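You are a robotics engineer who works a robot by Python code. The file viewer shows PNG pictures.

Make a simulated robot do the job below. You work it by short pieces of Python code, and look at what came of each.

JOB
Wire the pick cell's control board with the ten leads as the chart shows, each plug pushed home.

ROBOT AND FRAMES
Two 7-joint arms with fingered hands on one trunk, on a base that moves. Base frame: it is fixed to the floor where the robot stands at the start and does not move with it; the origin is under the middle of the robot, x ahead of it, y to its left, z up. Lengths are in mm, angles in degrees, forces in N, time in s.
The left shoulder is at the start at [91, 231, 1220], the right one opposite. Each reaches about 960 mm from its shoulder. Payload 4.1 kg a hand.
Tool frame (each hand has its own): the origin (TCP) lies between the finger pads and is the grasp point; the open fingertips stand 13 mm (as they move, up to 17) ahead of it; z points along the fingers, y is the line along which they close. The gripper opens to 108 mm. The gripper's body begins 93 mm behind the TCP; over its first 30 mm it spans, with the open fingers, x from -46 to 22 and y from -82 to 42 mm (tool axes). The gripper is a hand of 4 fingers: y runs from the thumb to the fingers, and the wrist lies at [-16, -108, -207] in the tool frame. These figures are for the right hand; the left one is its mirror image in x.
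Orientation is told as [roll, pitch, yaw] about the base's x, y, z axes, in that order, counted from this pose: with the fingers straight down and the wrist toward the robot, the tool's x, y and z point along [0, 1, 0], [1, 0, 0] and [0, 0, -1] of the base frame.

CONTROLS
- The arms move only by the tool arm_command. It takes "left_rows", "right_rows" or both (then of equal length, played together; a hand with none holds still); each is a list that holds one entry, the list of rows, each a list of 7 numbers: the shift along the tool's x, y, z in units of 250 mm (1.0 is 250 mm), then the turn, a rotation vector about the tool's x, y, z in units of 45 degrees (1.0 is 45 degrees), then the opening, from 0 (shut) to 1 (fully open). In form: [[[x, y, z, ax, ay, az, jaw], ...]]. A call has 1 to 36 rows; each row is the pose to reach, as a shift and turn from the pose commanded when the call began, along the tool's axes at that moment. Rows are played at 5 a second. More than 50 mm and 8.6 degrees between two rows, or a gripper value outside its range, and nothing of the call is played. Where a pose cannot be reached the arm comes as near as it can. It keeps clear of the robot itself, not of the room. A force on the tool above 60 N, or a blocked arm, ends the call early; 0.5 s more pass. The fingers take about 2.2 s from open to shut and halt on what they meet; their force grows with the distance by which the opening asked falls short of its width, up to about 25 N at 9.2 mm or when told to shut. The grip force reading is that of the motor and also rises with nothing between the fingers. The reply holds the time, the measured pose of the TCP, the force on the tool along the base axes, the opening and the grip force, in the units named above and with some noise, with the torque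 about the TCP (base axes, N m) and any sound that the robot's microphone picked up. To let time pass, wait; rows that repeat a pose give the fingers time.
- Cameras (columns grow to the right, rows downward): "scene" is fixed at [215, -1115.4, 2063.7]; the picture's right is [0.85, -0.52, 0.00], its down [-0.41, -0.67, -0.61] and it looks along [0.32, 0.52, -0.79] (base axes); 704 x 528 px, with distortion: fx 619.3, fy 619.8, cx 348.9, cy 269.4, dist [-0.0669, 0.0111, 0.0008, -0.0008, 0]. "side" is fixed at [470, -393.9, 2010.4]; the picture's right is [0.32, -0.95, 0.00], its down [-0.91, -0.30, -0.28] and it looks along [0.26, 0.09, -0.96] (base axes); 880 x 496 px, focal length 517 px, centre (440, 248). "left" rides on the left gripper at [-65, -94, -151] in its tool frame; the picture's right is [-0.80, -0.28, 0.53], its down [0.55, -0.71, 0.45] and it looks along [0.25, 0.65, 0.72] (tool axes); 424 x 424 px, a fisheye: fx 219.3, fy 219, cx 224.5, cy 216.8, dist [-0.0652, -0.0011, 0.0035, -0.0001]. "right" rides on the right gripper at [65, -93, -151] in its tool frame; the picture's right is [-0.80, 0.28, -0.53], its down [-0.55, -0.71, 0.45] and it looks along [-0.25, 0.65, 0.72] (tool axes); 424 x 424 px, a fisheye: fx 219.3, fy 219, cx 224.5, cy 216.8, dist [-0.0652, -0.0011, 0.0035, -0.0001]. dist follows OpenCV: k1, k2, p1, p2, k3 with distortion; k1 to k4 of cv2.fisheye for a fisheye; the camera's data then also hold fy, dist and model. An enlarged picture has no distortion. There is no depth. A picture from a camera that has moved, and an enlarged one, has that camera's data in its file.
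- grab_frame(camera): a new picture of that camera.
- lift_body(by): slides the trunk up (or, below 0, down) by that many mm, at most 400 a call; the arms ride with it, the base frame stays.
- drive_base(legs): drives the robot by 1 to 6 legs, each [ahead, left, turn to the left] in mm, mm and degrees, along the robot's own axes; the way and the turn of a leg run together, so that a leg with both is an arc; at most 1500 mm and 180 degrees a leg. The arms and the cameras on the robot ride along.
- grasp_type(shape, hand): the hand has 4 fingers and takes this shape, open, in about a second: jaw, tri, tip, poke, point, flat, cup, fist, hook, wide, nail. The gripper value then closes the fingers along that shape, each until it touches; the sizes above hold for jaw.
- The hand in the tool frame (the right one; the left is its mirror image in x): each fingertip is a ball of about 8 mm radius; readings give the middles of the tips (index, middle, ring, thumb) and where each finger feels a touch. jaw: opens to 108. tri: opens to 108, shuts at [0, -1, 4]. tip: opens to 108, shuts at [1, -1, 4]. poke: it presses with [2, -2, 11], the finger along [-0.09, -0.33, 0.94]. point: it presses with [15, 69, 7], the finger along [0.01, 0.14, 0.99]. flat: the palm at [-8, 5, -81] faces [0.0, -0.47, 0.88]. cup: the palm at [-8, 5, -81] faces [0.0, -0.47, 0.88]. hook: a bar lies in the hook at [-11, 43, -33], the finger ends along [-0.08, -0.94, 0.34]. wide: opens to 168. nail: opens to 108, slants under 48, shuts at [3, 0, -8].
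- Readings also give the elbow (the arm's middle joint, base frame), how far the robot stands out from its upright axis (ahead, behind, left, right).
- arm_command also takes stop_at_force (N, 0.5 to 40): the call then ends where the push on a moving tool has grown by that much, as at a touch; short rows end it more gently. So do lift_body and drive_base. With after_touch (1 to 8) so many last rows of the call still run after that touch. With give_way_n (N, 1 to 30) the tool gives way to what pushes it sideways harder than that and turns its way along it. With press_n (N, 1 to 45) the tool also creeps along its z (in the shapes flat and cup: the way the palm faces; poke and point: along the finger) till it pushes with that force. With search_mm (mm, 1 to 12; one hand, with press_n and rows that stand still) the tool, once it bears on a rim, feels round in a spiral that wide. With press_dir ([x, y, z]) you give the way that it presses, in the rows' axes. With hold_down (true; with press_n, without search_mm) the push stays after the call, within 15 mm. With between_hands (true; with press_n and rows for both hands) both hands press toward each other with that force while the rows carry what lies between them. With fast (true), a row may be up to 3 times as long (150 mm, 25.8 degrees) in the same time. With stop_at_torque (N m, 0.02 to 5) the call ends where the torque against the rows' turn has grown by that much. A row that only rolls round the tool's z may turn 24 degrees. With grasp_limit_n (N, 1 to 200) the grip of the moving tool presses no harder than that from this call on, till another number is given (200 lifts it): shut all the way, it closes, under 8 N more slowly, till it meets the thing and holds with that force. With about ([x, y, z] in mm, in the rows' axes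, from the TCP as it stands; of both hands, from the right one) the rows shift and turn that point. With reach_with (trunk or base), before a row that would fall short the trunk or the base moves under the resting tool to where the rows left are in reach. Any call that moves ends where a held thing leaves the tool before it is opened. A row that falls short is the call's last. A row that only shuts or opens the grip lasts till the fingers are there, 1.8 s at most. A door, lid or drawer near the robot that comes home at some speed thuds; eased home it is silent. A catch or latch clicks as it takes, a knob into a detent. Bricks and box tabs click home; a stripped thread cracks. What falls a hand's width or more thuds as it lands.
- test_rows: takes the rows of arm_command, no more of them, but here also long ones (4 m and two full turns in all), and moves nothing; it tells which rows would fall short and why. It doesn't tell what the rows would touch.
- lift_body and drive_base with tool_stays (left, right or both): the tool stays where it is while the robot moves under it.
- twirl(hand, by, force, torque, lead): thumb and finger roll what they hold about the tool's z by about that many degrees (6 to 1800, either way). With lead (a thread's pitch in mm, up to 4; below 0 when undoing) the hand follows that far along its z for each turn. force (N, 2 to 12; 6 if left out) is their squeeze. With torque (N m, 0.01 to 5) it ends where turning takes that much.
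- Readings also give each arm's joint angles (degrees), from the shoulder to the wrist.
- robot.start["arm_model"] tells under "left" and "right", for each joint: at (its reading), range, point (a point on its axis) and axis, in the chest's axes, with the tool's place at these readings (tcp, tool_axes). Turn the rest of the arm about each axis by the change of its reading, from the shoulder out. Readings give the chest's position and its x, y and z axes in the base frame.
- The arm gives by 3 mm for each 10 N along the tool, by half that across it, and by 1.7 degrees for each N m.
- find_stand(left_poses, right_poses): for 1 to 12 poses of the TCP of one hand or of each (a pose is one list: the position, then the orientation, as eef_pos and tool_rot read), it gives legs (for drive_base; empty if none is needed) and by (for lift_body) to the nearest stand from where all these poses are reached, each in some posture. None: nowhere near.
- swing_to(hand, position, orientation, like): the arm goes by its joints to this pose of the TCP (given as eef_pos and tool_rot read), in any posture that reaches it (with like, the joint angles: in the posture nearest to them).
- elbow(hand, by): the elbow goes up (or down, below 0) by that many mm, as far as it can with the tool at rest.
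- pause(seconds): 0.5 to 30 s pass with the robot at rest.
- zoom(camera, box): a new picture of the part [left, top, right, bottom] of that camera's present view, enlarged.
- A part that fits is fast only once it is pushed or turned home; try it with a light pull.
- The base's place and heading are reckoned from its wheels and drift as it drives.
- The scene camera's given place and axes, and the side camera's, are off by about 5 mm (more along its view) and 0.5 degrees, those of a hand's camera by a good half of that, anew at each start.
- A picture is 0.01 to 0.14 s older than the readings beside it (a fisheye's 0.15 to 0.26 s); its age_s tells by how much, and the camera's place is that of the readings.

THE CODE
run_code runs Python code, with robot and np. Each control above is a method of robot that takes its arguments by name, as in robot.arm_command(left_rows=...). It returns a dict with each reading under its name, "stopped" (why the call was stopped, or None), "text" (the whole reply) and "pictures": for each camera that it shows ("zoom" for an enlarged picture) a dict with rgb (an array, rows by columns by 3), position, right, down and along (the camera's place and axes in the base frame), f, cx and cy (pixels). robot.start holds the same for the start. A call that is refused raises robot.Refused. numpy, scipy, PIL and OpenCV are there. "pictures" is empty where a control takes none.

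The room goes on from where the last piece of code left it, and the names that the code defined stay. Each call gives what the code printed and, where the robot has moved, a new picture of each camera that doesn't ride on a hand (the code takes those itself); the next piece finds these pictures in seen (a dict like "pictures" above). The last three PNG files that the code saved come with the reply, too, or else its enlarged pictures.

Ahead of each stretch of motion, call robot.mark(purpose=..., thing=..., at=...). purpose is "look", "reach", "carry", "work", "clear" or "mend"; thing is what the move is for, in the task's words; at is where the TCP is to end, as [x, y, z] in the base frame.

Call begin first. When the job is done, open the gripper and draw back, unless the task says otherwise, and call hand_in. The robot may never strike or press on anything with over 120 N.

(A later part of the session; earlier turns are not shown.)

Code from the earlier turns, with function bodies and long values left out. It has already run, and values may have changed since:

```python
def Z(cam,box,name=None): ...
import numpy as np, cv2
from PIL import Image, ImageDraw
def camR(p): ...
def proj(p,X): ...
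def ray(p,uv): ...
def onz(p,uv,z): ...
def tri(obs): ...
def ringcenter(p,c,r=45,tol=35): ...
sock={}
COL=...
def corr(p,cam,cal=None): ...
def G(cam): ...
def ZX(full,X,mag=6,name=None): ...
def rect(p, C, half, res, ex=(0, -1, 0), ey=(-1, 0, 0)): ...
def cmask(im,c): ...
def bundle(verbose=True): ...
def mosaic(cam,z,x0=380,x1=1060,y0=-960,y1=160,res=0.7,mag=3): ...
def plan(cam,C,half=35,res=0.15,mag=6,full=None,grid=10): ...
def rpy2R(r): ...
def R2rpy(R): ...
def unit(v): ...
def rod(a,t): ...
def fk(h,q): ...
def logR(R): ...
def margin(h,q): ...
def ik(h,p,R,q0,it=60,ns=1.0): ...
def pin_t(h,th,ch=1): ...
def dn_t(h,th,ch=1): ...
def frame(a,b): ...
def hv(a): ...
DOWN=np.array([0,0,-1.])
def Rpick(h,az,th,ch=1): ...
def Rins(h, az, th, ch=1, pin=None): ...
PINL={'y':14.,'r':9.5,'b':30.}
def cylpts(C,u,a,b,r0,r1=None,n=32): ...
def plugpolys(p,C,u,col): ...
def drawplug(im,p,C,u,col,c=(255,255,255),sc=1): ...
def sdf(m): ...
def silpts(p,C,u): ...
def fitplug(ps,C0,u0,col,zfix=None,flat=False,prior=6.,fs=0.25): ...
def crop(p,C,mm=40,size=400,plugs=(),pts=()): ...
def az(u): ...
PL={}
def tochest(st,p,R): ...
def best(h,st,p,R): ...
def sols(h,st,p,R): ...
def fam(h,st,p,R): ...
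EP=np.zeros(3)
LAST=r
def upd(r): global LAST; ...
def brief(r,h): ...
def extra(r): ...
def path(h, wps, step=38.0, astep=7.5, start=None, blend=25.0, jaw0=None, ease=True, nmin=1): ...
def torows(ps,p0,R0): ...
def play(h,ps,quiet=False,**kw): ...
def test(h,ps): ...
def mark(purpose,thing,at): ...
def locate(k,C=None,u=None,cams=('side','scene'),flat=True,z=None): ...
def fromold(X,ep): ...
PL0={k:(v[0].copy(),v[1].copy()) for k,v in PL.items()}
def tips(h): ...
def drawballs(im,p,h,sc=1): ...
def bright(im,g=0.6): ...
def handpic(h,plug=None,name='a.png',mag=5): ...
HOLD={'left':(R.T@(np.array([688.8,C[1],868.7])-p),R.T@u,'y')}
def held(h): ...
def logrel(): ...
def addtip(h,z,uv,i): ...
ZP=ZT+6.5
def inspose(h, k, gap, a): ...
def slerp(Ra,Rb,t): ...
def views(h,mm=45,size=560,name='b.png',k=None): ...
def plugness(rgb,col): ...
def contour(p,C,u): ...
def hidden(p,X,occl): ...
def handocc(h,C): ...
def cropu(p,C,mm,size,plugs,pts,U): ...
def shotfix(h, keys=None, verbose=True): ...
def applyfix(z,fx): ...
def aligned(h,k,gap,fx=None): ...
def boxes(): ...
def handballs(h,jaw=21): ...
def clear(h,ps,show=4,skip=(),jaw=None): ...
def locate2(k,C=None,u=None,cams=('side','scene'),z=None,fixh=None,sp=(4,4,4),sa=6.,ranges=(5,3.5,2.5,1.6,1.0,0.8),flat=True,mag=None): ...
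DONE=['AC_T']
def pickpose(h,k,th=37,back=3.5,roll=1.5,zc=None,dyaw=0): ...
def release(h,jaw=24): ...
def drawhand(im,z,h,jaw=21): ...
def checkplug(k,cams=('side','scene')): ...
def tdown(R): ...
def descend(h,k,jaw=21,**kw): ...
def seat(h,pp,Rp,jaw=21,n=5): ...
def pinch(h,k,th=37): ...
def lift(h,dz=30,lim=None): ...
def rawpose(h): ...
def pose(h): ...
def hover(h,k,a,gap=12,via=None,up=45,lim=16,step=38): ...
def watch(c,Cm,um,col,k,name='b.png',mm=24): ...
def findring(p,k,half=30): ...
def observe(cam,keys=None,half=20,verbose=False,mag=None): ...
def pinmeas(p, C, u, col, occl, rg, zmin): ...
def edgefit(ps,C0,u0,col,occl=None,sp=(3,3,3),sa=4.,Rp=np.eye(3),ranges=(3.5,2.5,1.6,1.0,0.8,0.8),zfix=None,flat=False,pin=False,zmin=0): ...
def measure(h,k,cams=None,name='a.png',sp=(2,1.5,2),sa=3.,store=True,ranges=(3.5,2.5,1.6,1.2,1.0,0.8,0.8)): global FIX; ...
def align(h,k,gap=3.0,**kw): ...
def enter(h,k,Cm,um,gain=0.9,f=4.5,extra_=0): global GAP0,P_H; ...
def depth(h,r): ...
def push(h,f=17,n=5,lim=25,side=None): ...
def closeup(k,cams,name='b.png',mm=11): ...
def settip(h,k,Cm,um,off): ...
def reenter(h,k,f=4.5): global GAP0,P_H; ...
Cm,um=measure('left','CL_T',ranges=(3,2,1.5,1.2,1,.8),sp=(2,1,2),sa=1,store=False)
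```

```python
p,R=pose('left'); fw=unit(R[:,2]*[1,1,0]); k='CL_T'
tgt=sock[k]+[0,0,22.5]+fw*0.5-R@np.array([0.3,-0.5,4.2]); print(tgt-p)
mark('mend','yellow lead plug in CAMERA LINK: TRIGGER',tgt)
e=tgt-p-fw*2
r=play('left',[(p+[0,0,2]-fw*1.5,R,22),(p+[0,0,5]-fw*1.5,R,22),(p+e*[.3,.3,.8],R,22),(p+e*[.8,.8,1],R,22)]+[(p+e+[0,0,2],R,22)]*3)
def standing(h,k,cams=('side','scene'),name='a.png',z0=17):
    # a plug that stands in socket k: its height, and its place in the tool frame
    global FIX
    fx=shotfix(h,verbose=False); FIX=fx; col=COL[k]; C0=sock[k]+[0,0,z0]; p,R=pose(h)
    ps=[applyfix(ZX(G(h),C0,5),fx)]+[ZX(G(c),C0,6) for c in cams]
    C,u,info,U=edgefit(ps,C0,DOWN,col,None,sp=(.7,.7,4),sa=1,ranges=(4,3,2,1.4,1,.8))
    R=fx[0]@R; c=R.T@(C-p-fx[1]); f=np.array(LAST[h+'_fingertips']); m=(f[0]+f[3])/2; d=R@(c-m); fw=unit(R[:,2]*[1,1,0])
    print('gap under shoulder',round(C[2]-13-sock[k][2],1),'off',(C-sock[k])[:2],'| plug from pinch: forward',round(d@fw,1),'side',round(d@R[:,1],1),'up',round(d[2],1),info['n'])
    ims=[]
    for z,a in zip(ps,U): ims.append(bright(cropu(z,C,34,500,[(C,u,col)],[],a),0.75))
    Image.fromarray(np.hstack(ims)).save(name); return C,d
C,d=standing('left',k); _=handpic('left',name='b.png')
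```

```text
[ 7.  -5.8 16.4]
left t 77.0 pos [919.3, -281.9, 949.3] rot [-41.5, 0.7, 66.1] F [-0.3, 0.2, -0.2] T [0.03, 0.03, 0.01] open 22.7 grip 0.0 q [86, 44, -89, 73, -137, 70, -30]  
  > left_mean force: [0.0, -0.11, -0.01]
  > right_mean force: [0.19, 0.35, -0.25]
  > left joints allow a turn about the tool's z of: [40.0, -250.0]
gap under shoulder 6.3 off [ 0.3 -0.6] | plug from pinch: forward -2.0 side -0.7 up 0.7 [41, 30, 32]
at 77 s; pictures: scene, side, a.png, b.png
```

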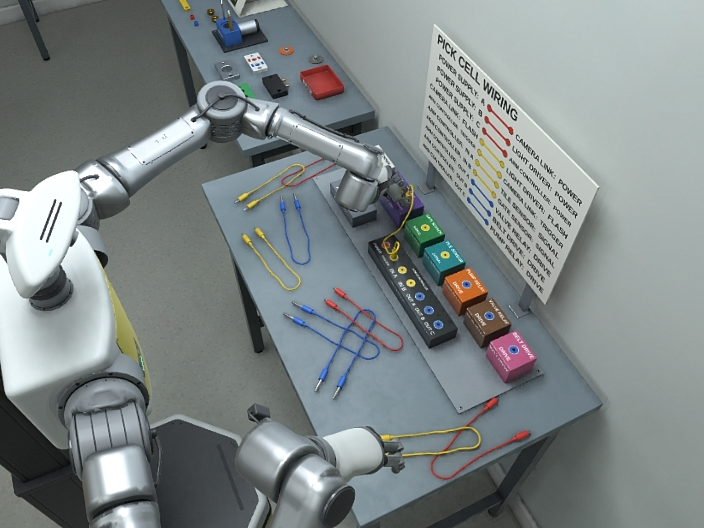

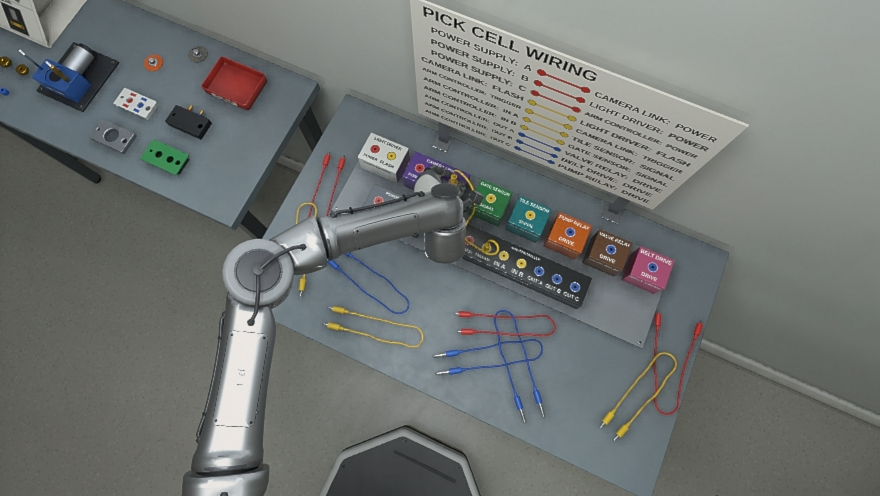

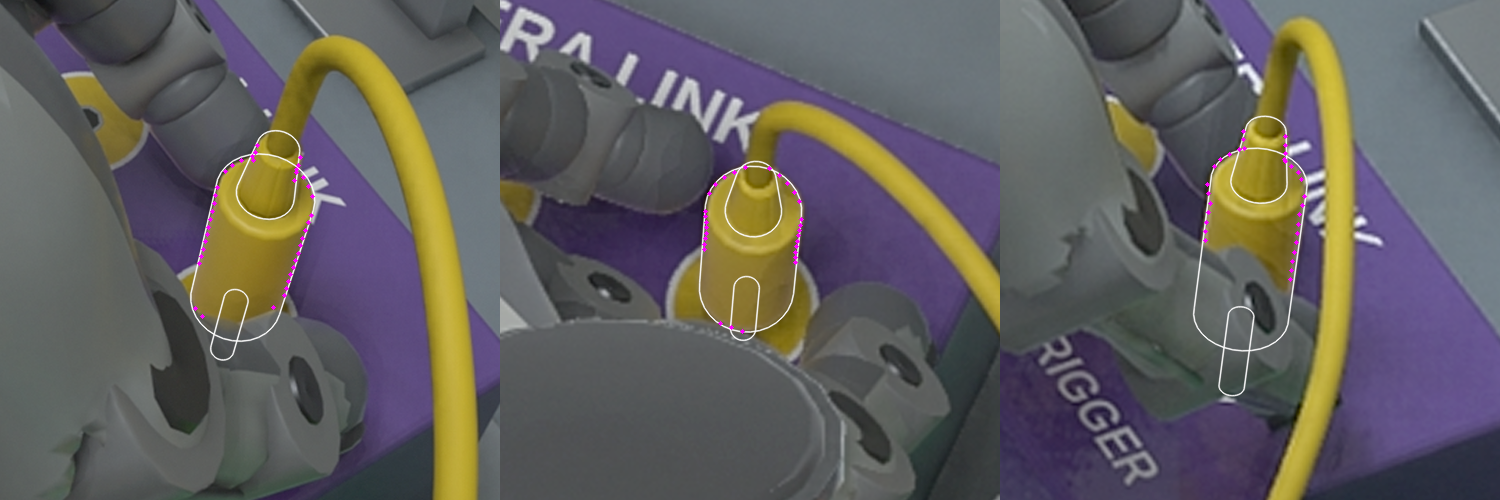

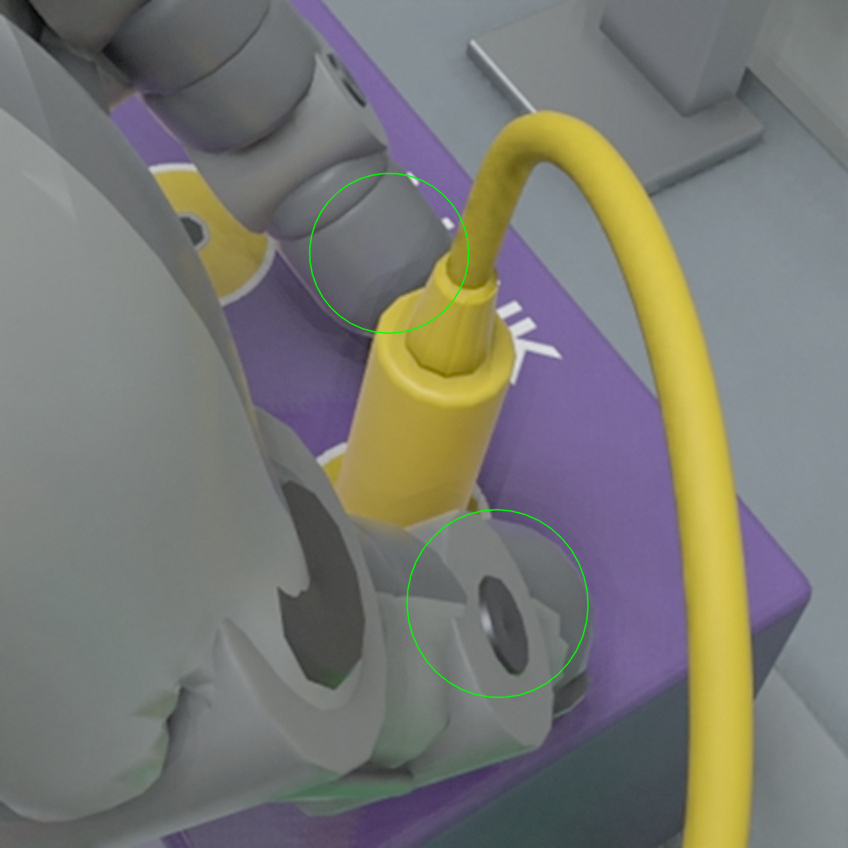

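```python
p,R=pose('left'); q=p+[0,0,6]-fw*1.0-R[:,1]*0.5
r=play('left',[((p+q)/2,R,22),(q,R,22),(q,R,0),(q,R,0),(q,R,0)],grasp_limit_n=200); print(r['left_fingertips'])
C,d=standing('left',k)
```

```text
left t 79.9 pos [916.6, -280.8, 954.7] rot [-41.5, 0.7, 66.1] F [-0.4, 0.5, -0.7] T [0.01, -0.02, -0.01] open 9.7 grip 10.9 q [86, 44, -89, 74, -136, 70, -30]  
  > left_mean force: [0.12, 0.71, 0.16]
  > left_touch: [[-2.2, 7.9, 4.8], -, -, [-2.7, -5.9, 3.5]]
  > right_mean force: [0.08, 0.08, 0.04]
  > left joints allow a turn about the tool's z of: [40.0, -250.0]
[[-1.6, 12.8, 3.8], [9.8, -2.6, -63.3], [26.3, -3.7, -71.0], [-0.8, -12.2, 2.5]]
gap under shoulder 6.5 off [ 0.2 -1.4] | plug from pinch: forward -0.7 side -1.6 up -6.1 [22, 22, 16]
at 80 s; pictures: scene, side, a.png
```

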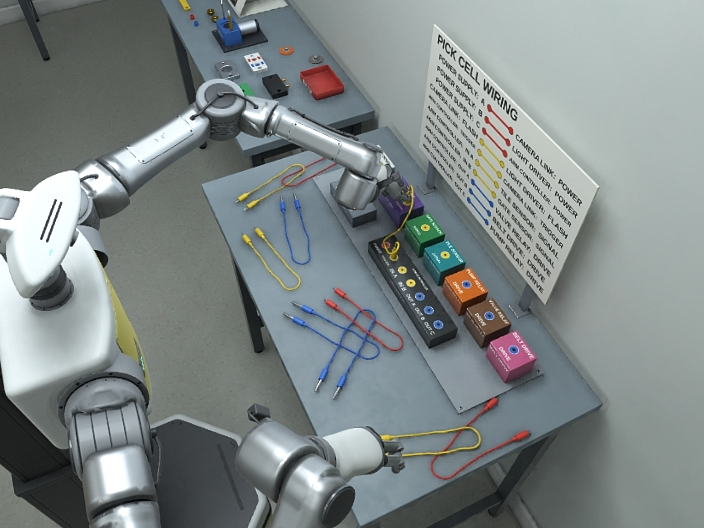

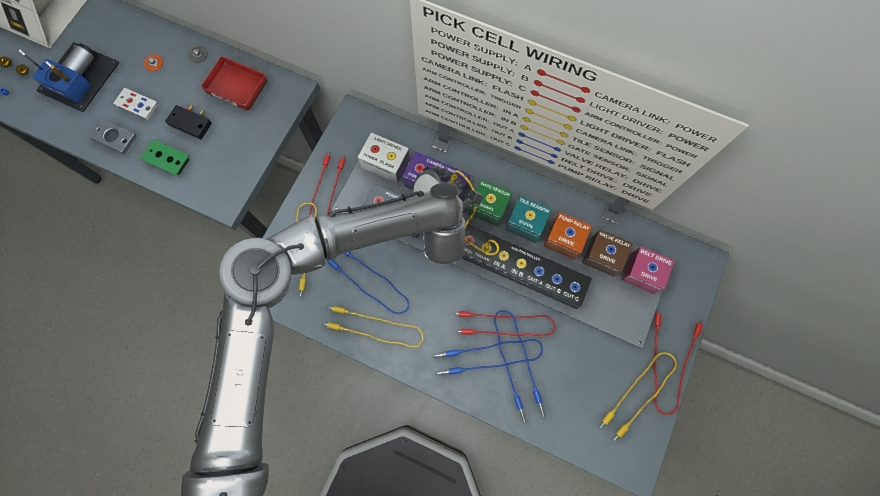

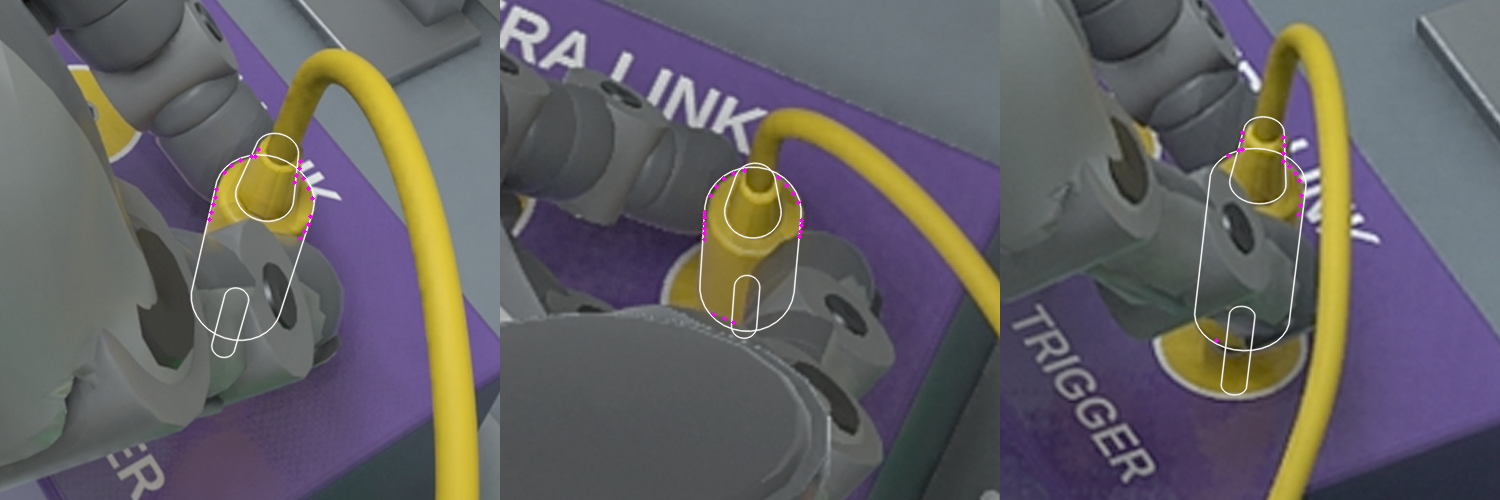

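```python
p,R=pose('left'); P_H=(p+rawpose('left')[0])/2; GAP0=-7.6
mark('work','yellow lead plug into CAMERA LINK: TRIGGER',p+[0,0,-7])
r=play('left',[(p+fw*0.5+[0,0,-1.5],R,0),(p+fw*1.0+[0,0,-3],R,0),(p+fw*1.3+[0,0,-4.5],R,0),(p+fw*1.5+[0,0,-6],R,0),(p+fw*1.5+[0,0,-7],R,0),(p+fw*1.5+[0,0,-7],R,0),(p+fw*1.5+[0,0,-7],R,0)]); depth('left',r); print(r['left_fingertips'])
C,d=standing('left',k)
```

```text
left t 81.8 pos [917.2, -281.1, 953.5] rot [-41.8, 0.6, 66.1] F [-0.4, 1.4, 7.7] T [0.06, -0.01, 0.01] open 8.6 grip 24.8 q [86, 44, -89, 73, -137, 70, -30]  
  > left_mean force: [-0.31, 1.06, 7.58]
  > left_touch: [[-0.6, 8.6, 4.5], -, -, [-1.1, -5.4, 3.2]]
  > right_mean force: [0.08, -0.34, 0.02]
  > left joints allow a turn about the tool's z of: [40.0, -250.0]
 depth by arm 8.5 shift [ 0.9 -0.1] touch [[-0.6, 8.6, 4.5], None, None, [-1.1, -5.4, 3.2]] heard None mean [-0.31, 1.06, 7.58]
[[-1.1, 11.5, 3.6], [9.0, -1.6, -63.8], [26.3, -3.7, -71.0], [-1.7, -10.0, 2.5]]
gap under shoulder 6.0 off [ 1.  -0.8] | plug from pinch: forward -0.8 side -1.4 up -5.4 [22, 24, 16]
at 82 s; pictures: scene, side, a.png
```

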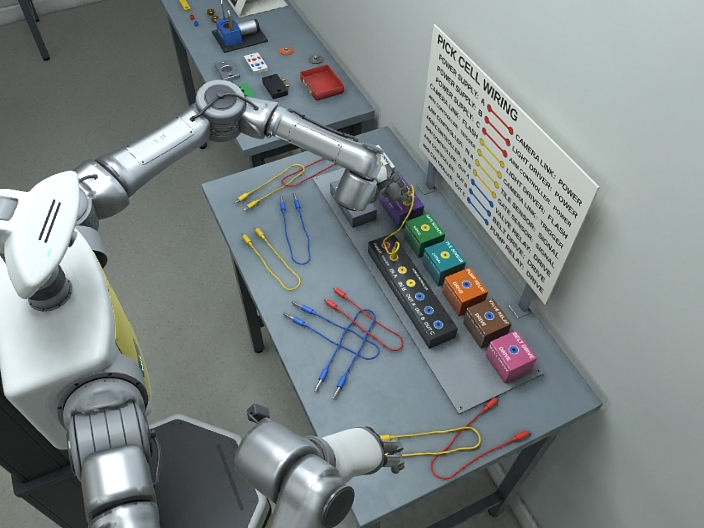

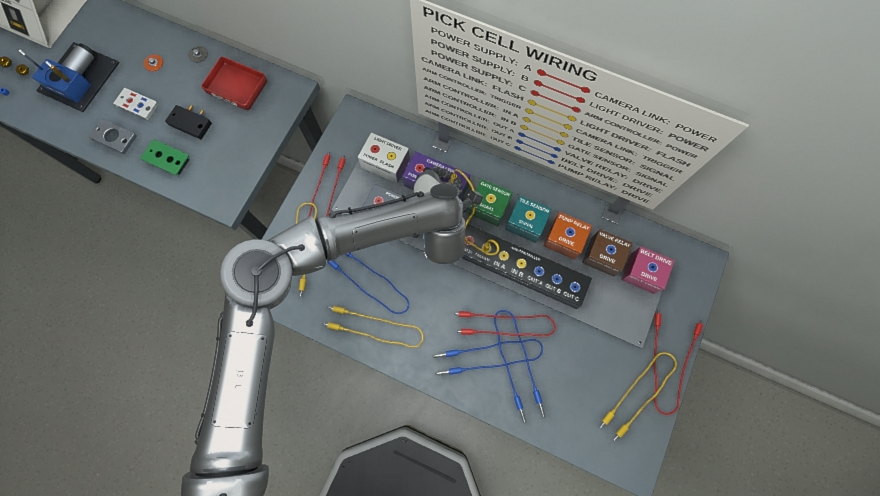

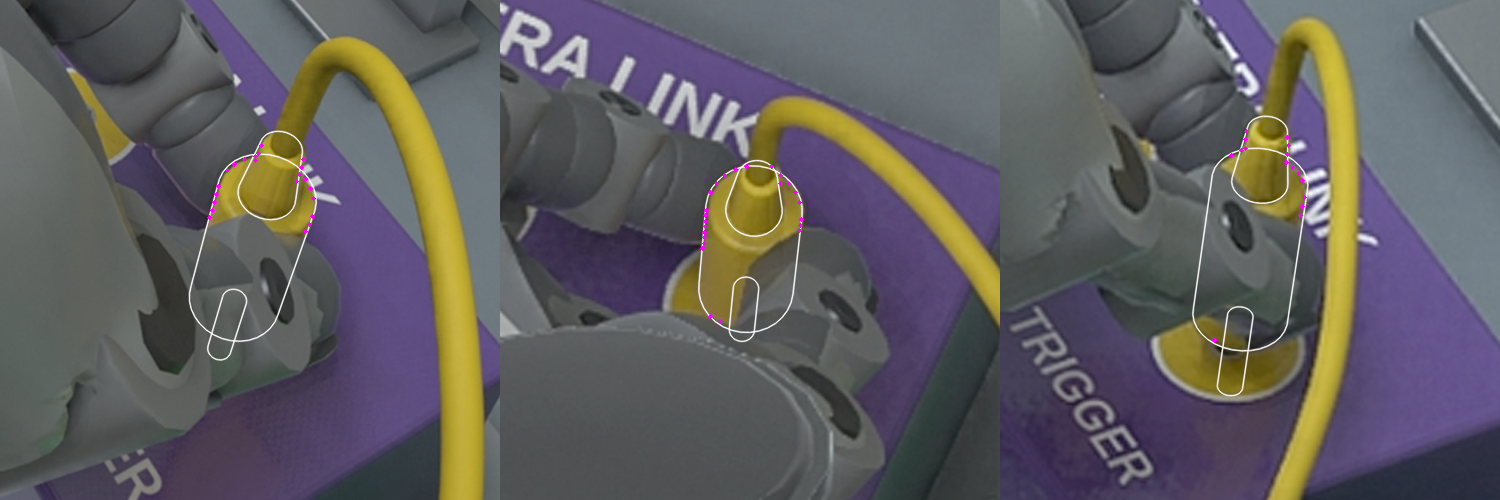

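```python
p,R=pose('left')
r=play('left',[(p+fw*0.3,R,0)]*7,press_n=15,press_dir=tdown(R)); depth('left',r); print(r['left_fingertips'])
C,d=standing('left',k,z0=15)
```

```text
left t 83.7 pos [917.6, -280.3, 950.3] rot [-42.0, 0.6, 66.2] F [-1.9, 2.1, 14.5] T [0.04, -0.09, 0.0] open 8.5 grip 25.0 q [85, 43, -89, 73, -137, 70, -30]  
  > left_mean force: [-1.17, 1.91, 12.91]
  > left_touch: [[-0.3, 8.0, 5.0], -, -, [-2.2, -5.2, 2.6]]
  > right_mean force: [-0.11, 0.13, 0.08]
  > left joints allow a turn about the tool's z of: [40.0, -250.0]
 depth by arm 11.6 shift [1.  0.2] touch [[-0.3, 8.0, 5.0], None, None, [-2.2, -5.2, 2.6]] heard None mean [-1.17, 1.91, 12.91]
[[-1.1, 11.5, 3.6], [9.0, -1.6, -63.8], [26.3, -3.7, -71.0], [-1.7, -10.0, 2.5]]
gap under shoulder 3.6 off [ 1.1 -0.7] | plug from pinch: forward -0.9 side -1.4 up -5.0 [22, 22, 17]
at 84 s; pictures: scene, side, a.png
```

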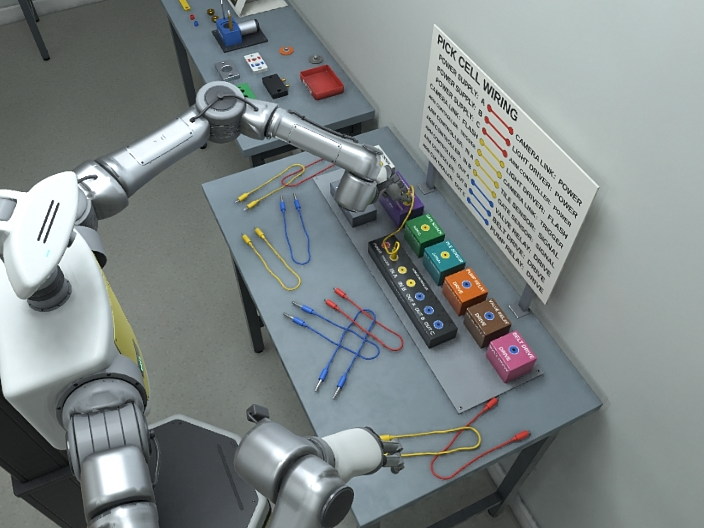

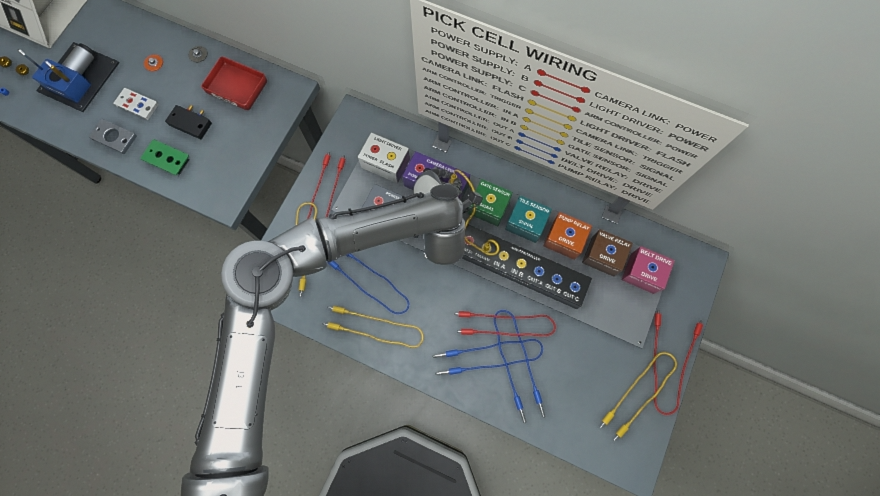

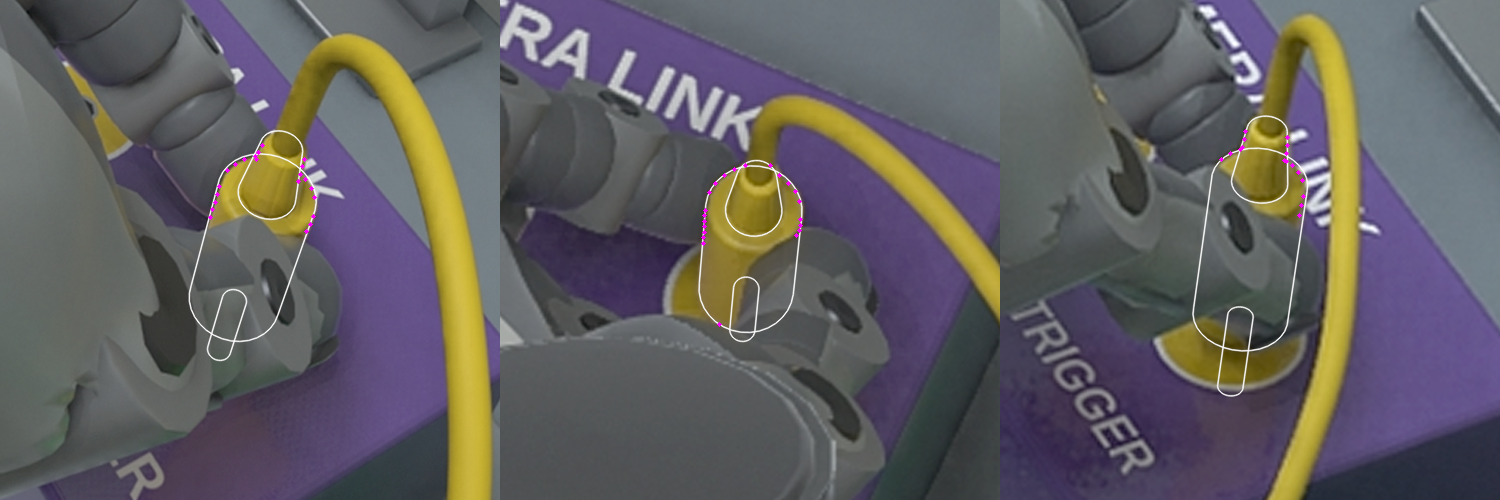

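```python
p,R=pose('left')
r=play('left',[(p+[-0.2,0.3,0],R,0)]*6,press_n=21,press_dir=tdown(R)); depth('left',r); print(r['left_fingertips'])
C,d=standing('left',k,z0=14)
```

```text
left t 85.4 pos [917.1, -280.5, 946.1] rot [-42.2, 0.4, 66.2] F [-3.1, 2.2, 21.0] T [0.03, -0.07, 0.01] open 8.4 grip 25.4 q [85, 43, -89, 73, -138, 70, -29]  
  > left_mean force: [-1.86, 1.98, 18.14]
  > left_touch: [[-0.9, 8.6, 4.7], -, -, [-3.2, -5.5, 3.4]]
  > right_mean force: [-0.01, 0.17, -0.09]
  > left joints allow a turn about the tool's z of: [40.0, -250.0]
  > heard: snap
 depth by arm 15.5 shift [0.9 0.9] touch [[-0.9, 8.6, 4.7], None, None, [-3.2, -5.5, 3.4]] heard snap mean [-1.86, 1.98, 18.14]
[[-1.1, 11.5, 3.6], [9.0, -1.6, -63.8], [26.3, -3.7, -71.0], [-1.7, -10.0, 2.5]]
gap under shoulder 0.3 off [ 0.6 -0.4] | plug from pinch: forward -0.9 side -1.4 up -4.3 [23, 21, 16]
at 85 s; pictures: scene, side, a.png
```

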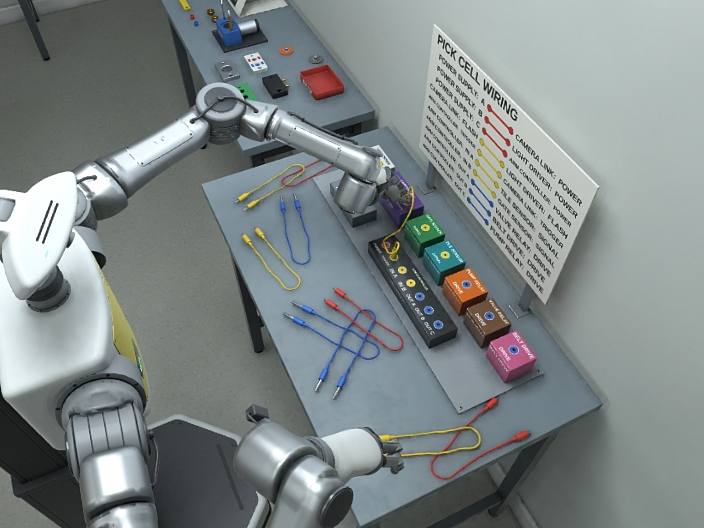

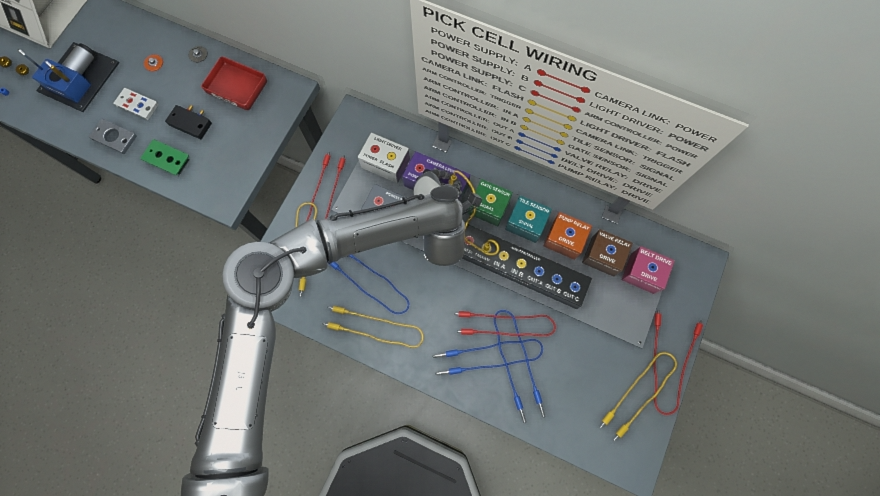

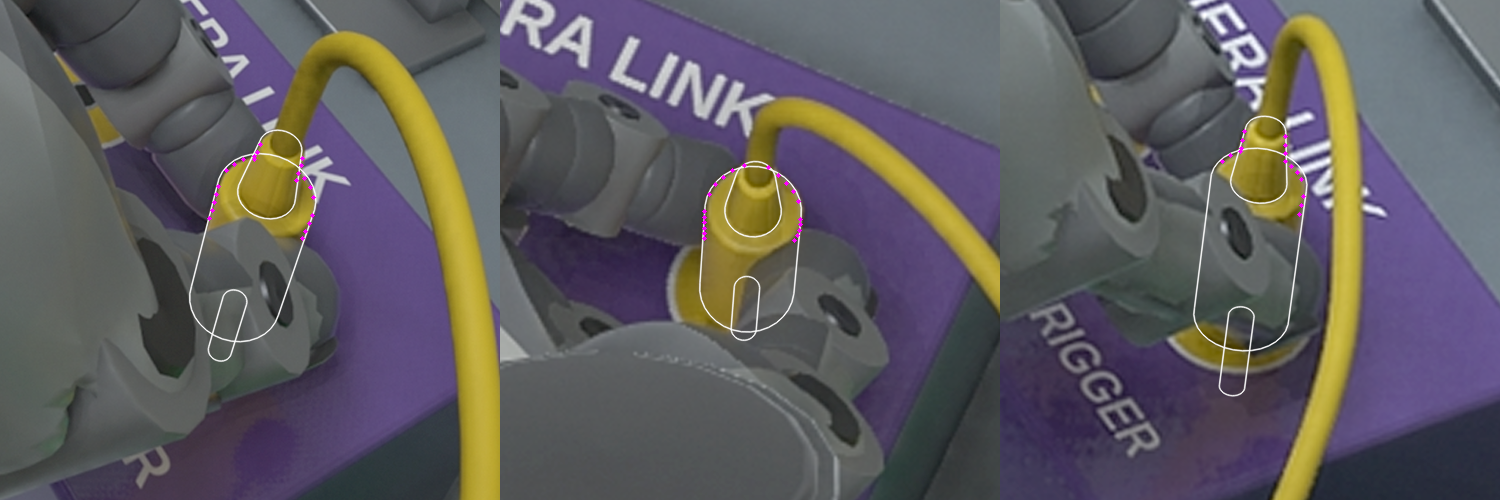

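```python
lib14 = r'''
def release(h,jaw=23):
    # the push is taken off while the fingers open
    p,R=pose(h); b=np.clip(LAST[h+'_ft_force'][2]*0.6,0,13)
    return [(p+[0,0,b*0.6],R,0),(p+[0,0,b],R,jaw),(p+[0,0,b+2],R,jaw),(p+[0,0,b+6],R,jaw)],b
def goto(h,k,thing,via,th=37,dyaw=0,rel=None,dz=35,jaw=21,run=True,**kw):
    # let go (rel: name of what is released) and hover over plug k; via: (x,y,z,share of the turn)
    p,R=pose(h); pp,Rp=pickpose(h,k,th,dyaw=dyaw,**kw); print('pick',end=' '); clear(h,(pp,Rp,jaw))
    wps=[(p+[0,0,36]-unit(R[:,2]*[1,1,0])*8,R,23)] if rel else []
    wps+=[(np.array(v[:3],float),slerp(R,Rp,v[3]) if np.isscalar(v[3]) else v[3],jaw) for v in via]+[(pp+[0,0,dz+40],Rp,jaw),(pp+[0,0,dz],Rp,jaw)]
    ps=path(h,wps,start=(p+[0,0,6],R) if rel else None,jaw0=23 if rel else None); ps+=[ps[-1]]*2; print('way',end=' '); clear(h,ps[2:])
    t=test(h,ps[:-2]+[(pp,Rp,jaw)])
    if not run or 'every row is in reach' not in t['text']: return None
    if rel:
        mark('clear',rel,wps[0][0]); rows,b=release(h); rows+=[(a[0]+[0,0,b],a[1],a[2]) for a in ps[:2]]
        r=play(h,rows,quiet=True); ps=ps[2:]
        if r['stopped']: brief(r,h); return r
    mark('reach',thing,pp); r=play(h,ps,quiet=True); brief(r,h); return r
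def overview(name='c.png',cam='side'): mosaic(cam,ZP).save(name)
'''
open('/workdir/lib14.py','w').write(lib14); exec(lib14)
DONE.append('CL_T')
for k in PL0:
    if not k.startswith('Y2'): PL[k]=(fromold(PL0[k][0],EP)*[1,1,0]+[0,0,ZP],hv(az(PL0[k][1])-EP[2]))
Image.fromarray(locate2('Y3a',z=ZP)).save('b.png')
r=goto('left','Y3a','yellow lead plug',[(800,-240,1015,0.35),(640,-160,985,0.85)],rel='yellow lead plug')
if r: Image.fromarray(locate2('Y3a',cams=('left',),z=ZP,sp=(2,2,2),sa=2,ranges=(3,2,1.4,1,.8))).save('a.png'); Z('side',[400,150,620,300],'c.png')
```

```text
Y3a [ 571.3 -127.1  866.9] az 93.9 el -0.0 {'n': [57, 55], 'pin': [], 'rms': 0.24, 'tipsd': [0.23, 0.12, 0.13]}
pick clear: index/table 7@0, thumb/table 12@0
way clear: 
test: every row is in reach
left fingertips at the last pose, as now bent (base frame): [[583.0, -132.0, 859.0], [572.0, -181.0, 907.0], [569.0, -176.0, 926.0], [562.0, -135.0, 859.0]]
left t 91.5 pos [570.6, -135.2, 907.5] rot [52.8, -1.3, 4.0] F [-0.1, 0.3, -0.8] T [0.02, -0.01, 0.01] open 21.6 grip 0.0 q [99, 43, -121, 122, -124, 104, -84]  
Y3a [ 573.8 -123.6  866.9] az 94.7 el 0.0 {'n': [40], 'pin': [], 'rms': 0.07, 'tipsd': [0.34, 0.41, 0.13]}
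at 92 s; pictures: scene, side, b.png, a.png, c.png
```

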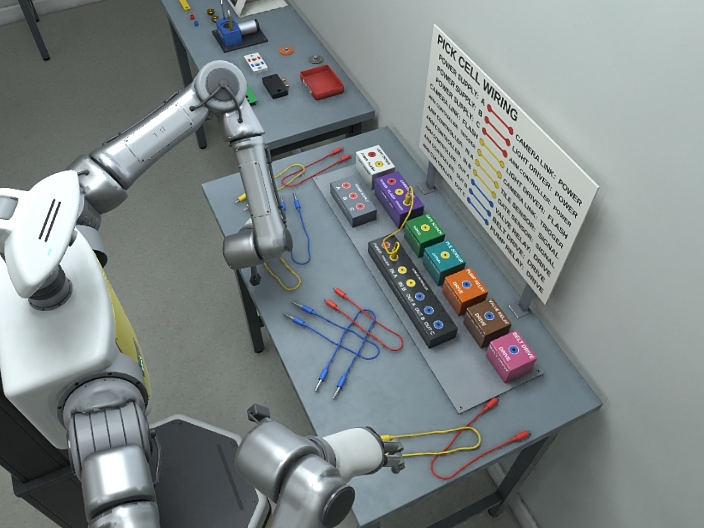

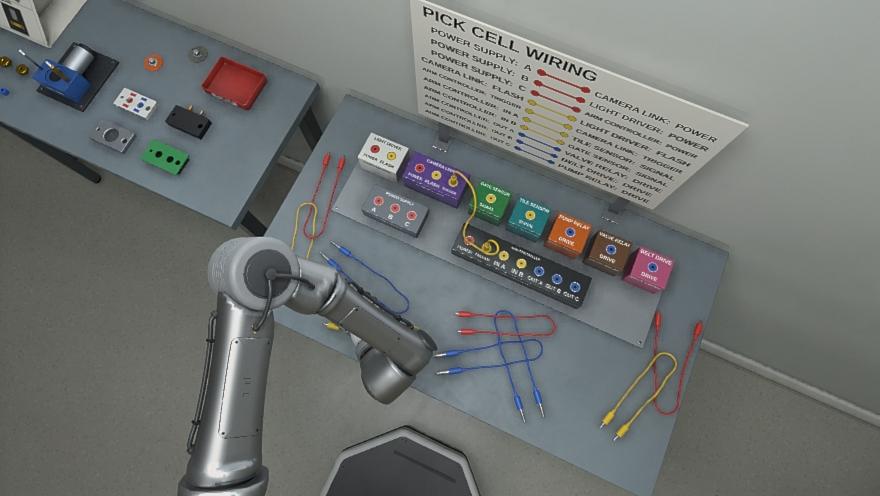

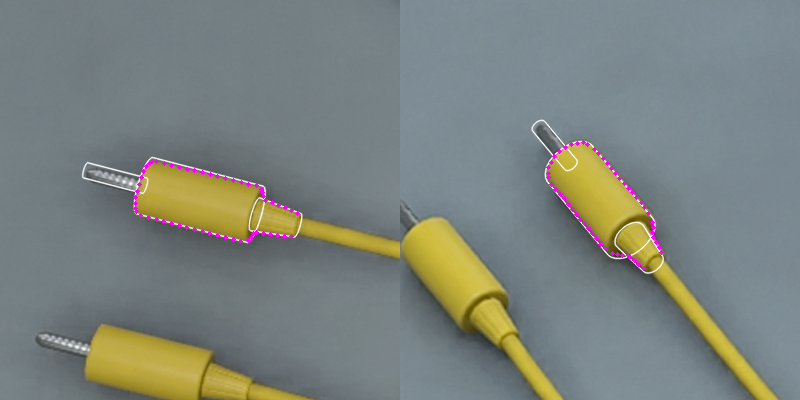

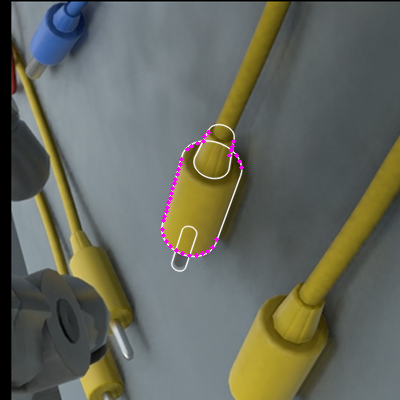

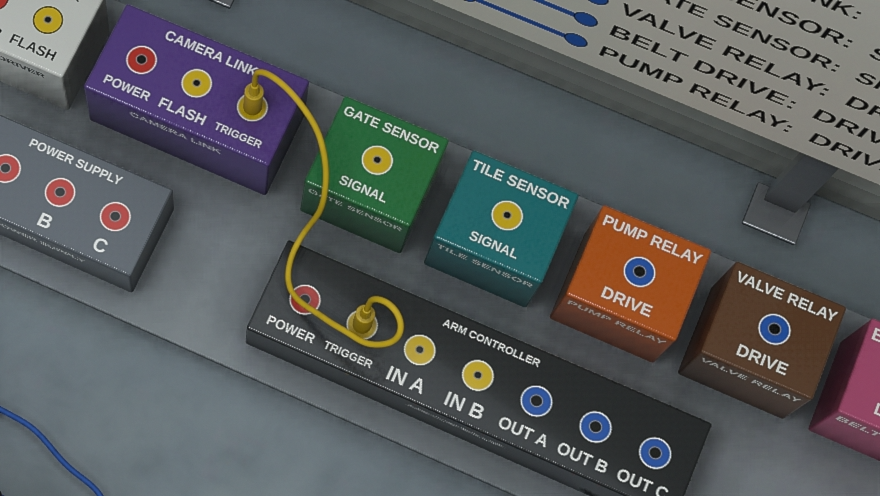

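```python
PL['Y3a']=(np.array([572.6,-125.6,ZP]),hv(94.2))
pp,Rp=descend('left','Y3a',th=36,roll=0,back=4)
r=seat('left',pp,Rp)
a=handpic('left',(*PL['Y3a'],'y'),None)
r=pinch('left','Y3a')
mark('carry','yellow lead plug to ARM CONTROLLER: IN A',sock['IN_A']+[0,0,45])
r=lift('left',30)
b=handpic('left',held('left'),None)
Image.fromarray(np.hstack([a,b])).resize((1272,636)).save('a.png')
```

```text
left t 93.3 pos [574.1, -133.3, 871.6] rot [53.9, -0.2, 4.7] F [0.6, -0.3, -0.7] T [-0.07, 0.03, -0.03] open 21.6 grip 0.0 q [95, 40, -122, 117, -126, 103, -84]  
 miss [ 2.2 -1.  -3.5] touch None
left t 94.8 pos [572.7, -133.5, 870.8] rot [53.9, -0.3, 4.7] F [-0.2, -0.2, 5.6] T [0.05, -0.08, -0.04] open 18.3 grip 0.0 q [95, 40, -122, 117, -126, 103, -84]  
 tips z [7.5 9.4] touch [[-2.6, 19.6, 14.2], None, None, [-2.6, -23.1, 12.7]] mean [-0.37, -0.38, 2.93]
left t 95.8 pos [573.3, -133.7, 871.6] rot [53.9, -0.3, 4.7] F [1.3, 0.7, 4.3] T [0.05, -0.01, -0.02] open 2.9 grip 5.4 q [95, 40, -122, 117, -126, 103, -84]  
 touch [[-1.8, 8.8, 8.7], None, None, [-1.5, -9.1, 6.2]] tips [[-1.0, 10.3, 5.4], [-0.1, -14.0, 3.7]]
 hold [ 0.3 -0.1  9. ] [0.589, 0.005, 0.808]
left t 97.5 pos [574.2, -133.7, 899.6] rot [53.8, -0.2, 4.4] F [0.0, 0.5, 0.2] T [-0.03, -0.02, -0.01] open 2.3 grip 2.8 q [98, 42, -121, 120, -124, 103, -85]  
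 touch [[-1.1, 4.6, 4.7], None, None, [-1.0, -8.4, 5.3]] tips [[-0.8, 10.3, 4.7], [-0.1, -14.0, 3.7]]
at 97 s; pictures: scene, side, a.png
```

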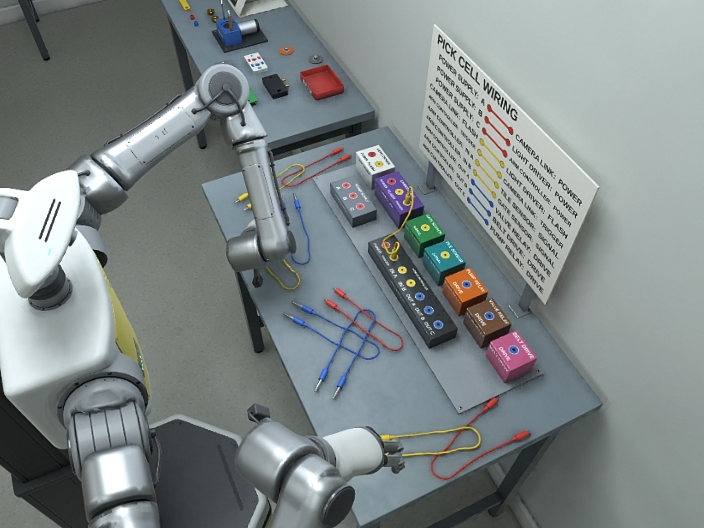

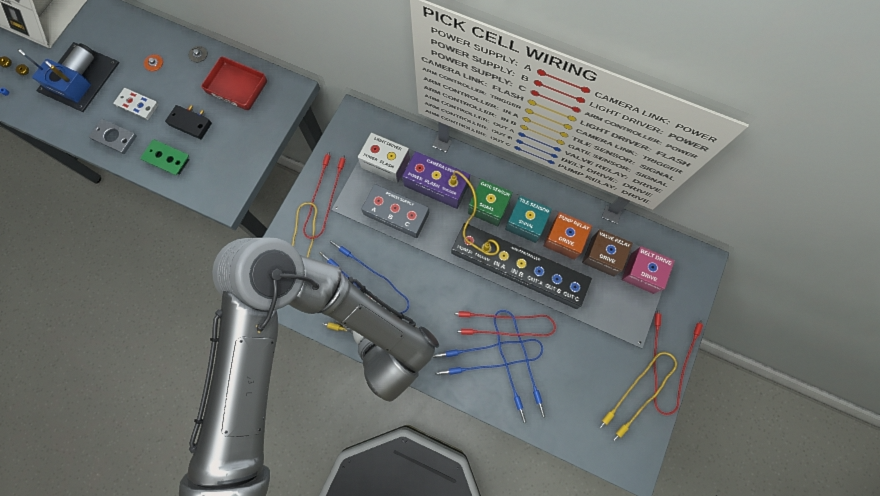

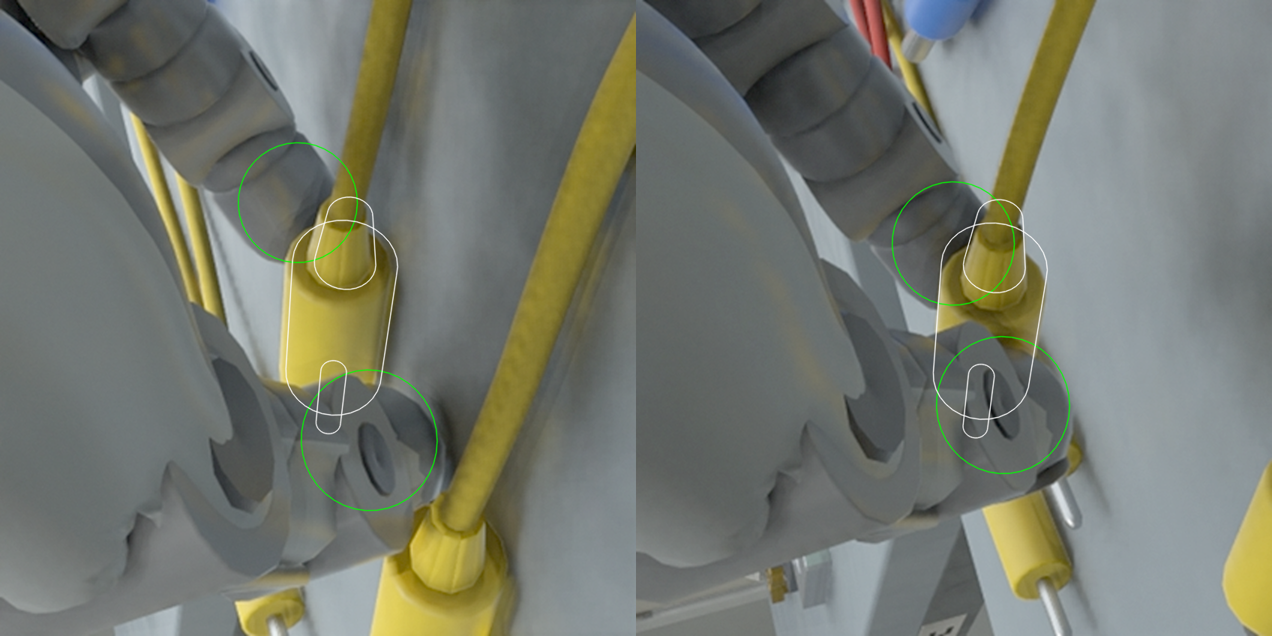

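```python
HOLD['left']=(np.array([0.3,-2,9.]),pin_t('left',39),'y')
for a in(-30,-15,-6,5):
    ph,Rh=inspose('left','IN_A',-14,a); print(a,end=' '); clear('left',(ph,Rh,23),6)
r=hover('left','IN_A',-6,gap=14,via=[(620,-210,960,0.25),(750,-410,1000,0.85),(790,-438,990,1.0)])
Cm,um=measure('left','IN_A',sa=4)
```

```text
-30 clear: index/plugAC_T -9@0, middle/plugAC_T 6@0, itip/plugAC_T 8@0, ttip/AC 8@0, itip/AC 9@0, ring/plugAC_T 20@0
-15 clear: index/plugAC_T -5@0, itip/plugAC_T 7@0, ttip/AC 8@0, itip/AC 9@0, middle/plugAC_T 17@0, index/AC 20@0
-6 clear: index/plugAC_T -1@0, itip/plugAC_T 7@0, ttip/AC 8@0, itip/AC 9@0, index/AC 20@0, middle/plugAC_T 22@0
5 clear: index/plugAC_T 5@0, itip/plugAC_T 8@0, ttip/AC 8@0, itip/AC 9@0, index/AC 20@0, thumb/AC 23@0
clear: itip/plugAC_T 14@17, index/plugAC_T 15@17
test: every row is in reach
left fingertips at the last pose, as now bent (base frame): [[793.0, -428.0, 952.0], [745.0, -436.0, 995.0], [725.0, -437.0, 990.0], [789.0, -452.0, 952.0]]
left t 101.6 pos [788.5, -437.1, 953.9] rot [-38.9, -0.2, 83.7] F [-0.3, -0.7, -0.2] T [0.05, 0.02, -0.02] open 2.3 grip 6.8 q [97, 21, -98, 72, -119, 96, -5]  
 touch [[-1.8, 4.2, 5.4], None, None, [-2.0, -7.8, 5.3]] None
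shot 13 shift [-0.7  1.   0.8] rot [-0.02, -0.01, 0.06] res 0.09
shot 6 shift [-0.4 -0.5 -1.1] rot [0.07, -0.06, 0.17] res 0.09
plug in tool [-0.7 -3.9  7.3] theta 36.7 side -0.6 {'n': [26, 20, 0, 16], 'pin': [0, 0, 0, 1], 'rms': 0.08, 'tipsd': [0.51, 0.41, 0.3]}
tip - socket [-1.3 -1.7 14.7] lean xy deg [ 2.  -0.7]
at 102 s; pictures: scene, side, a.png
```

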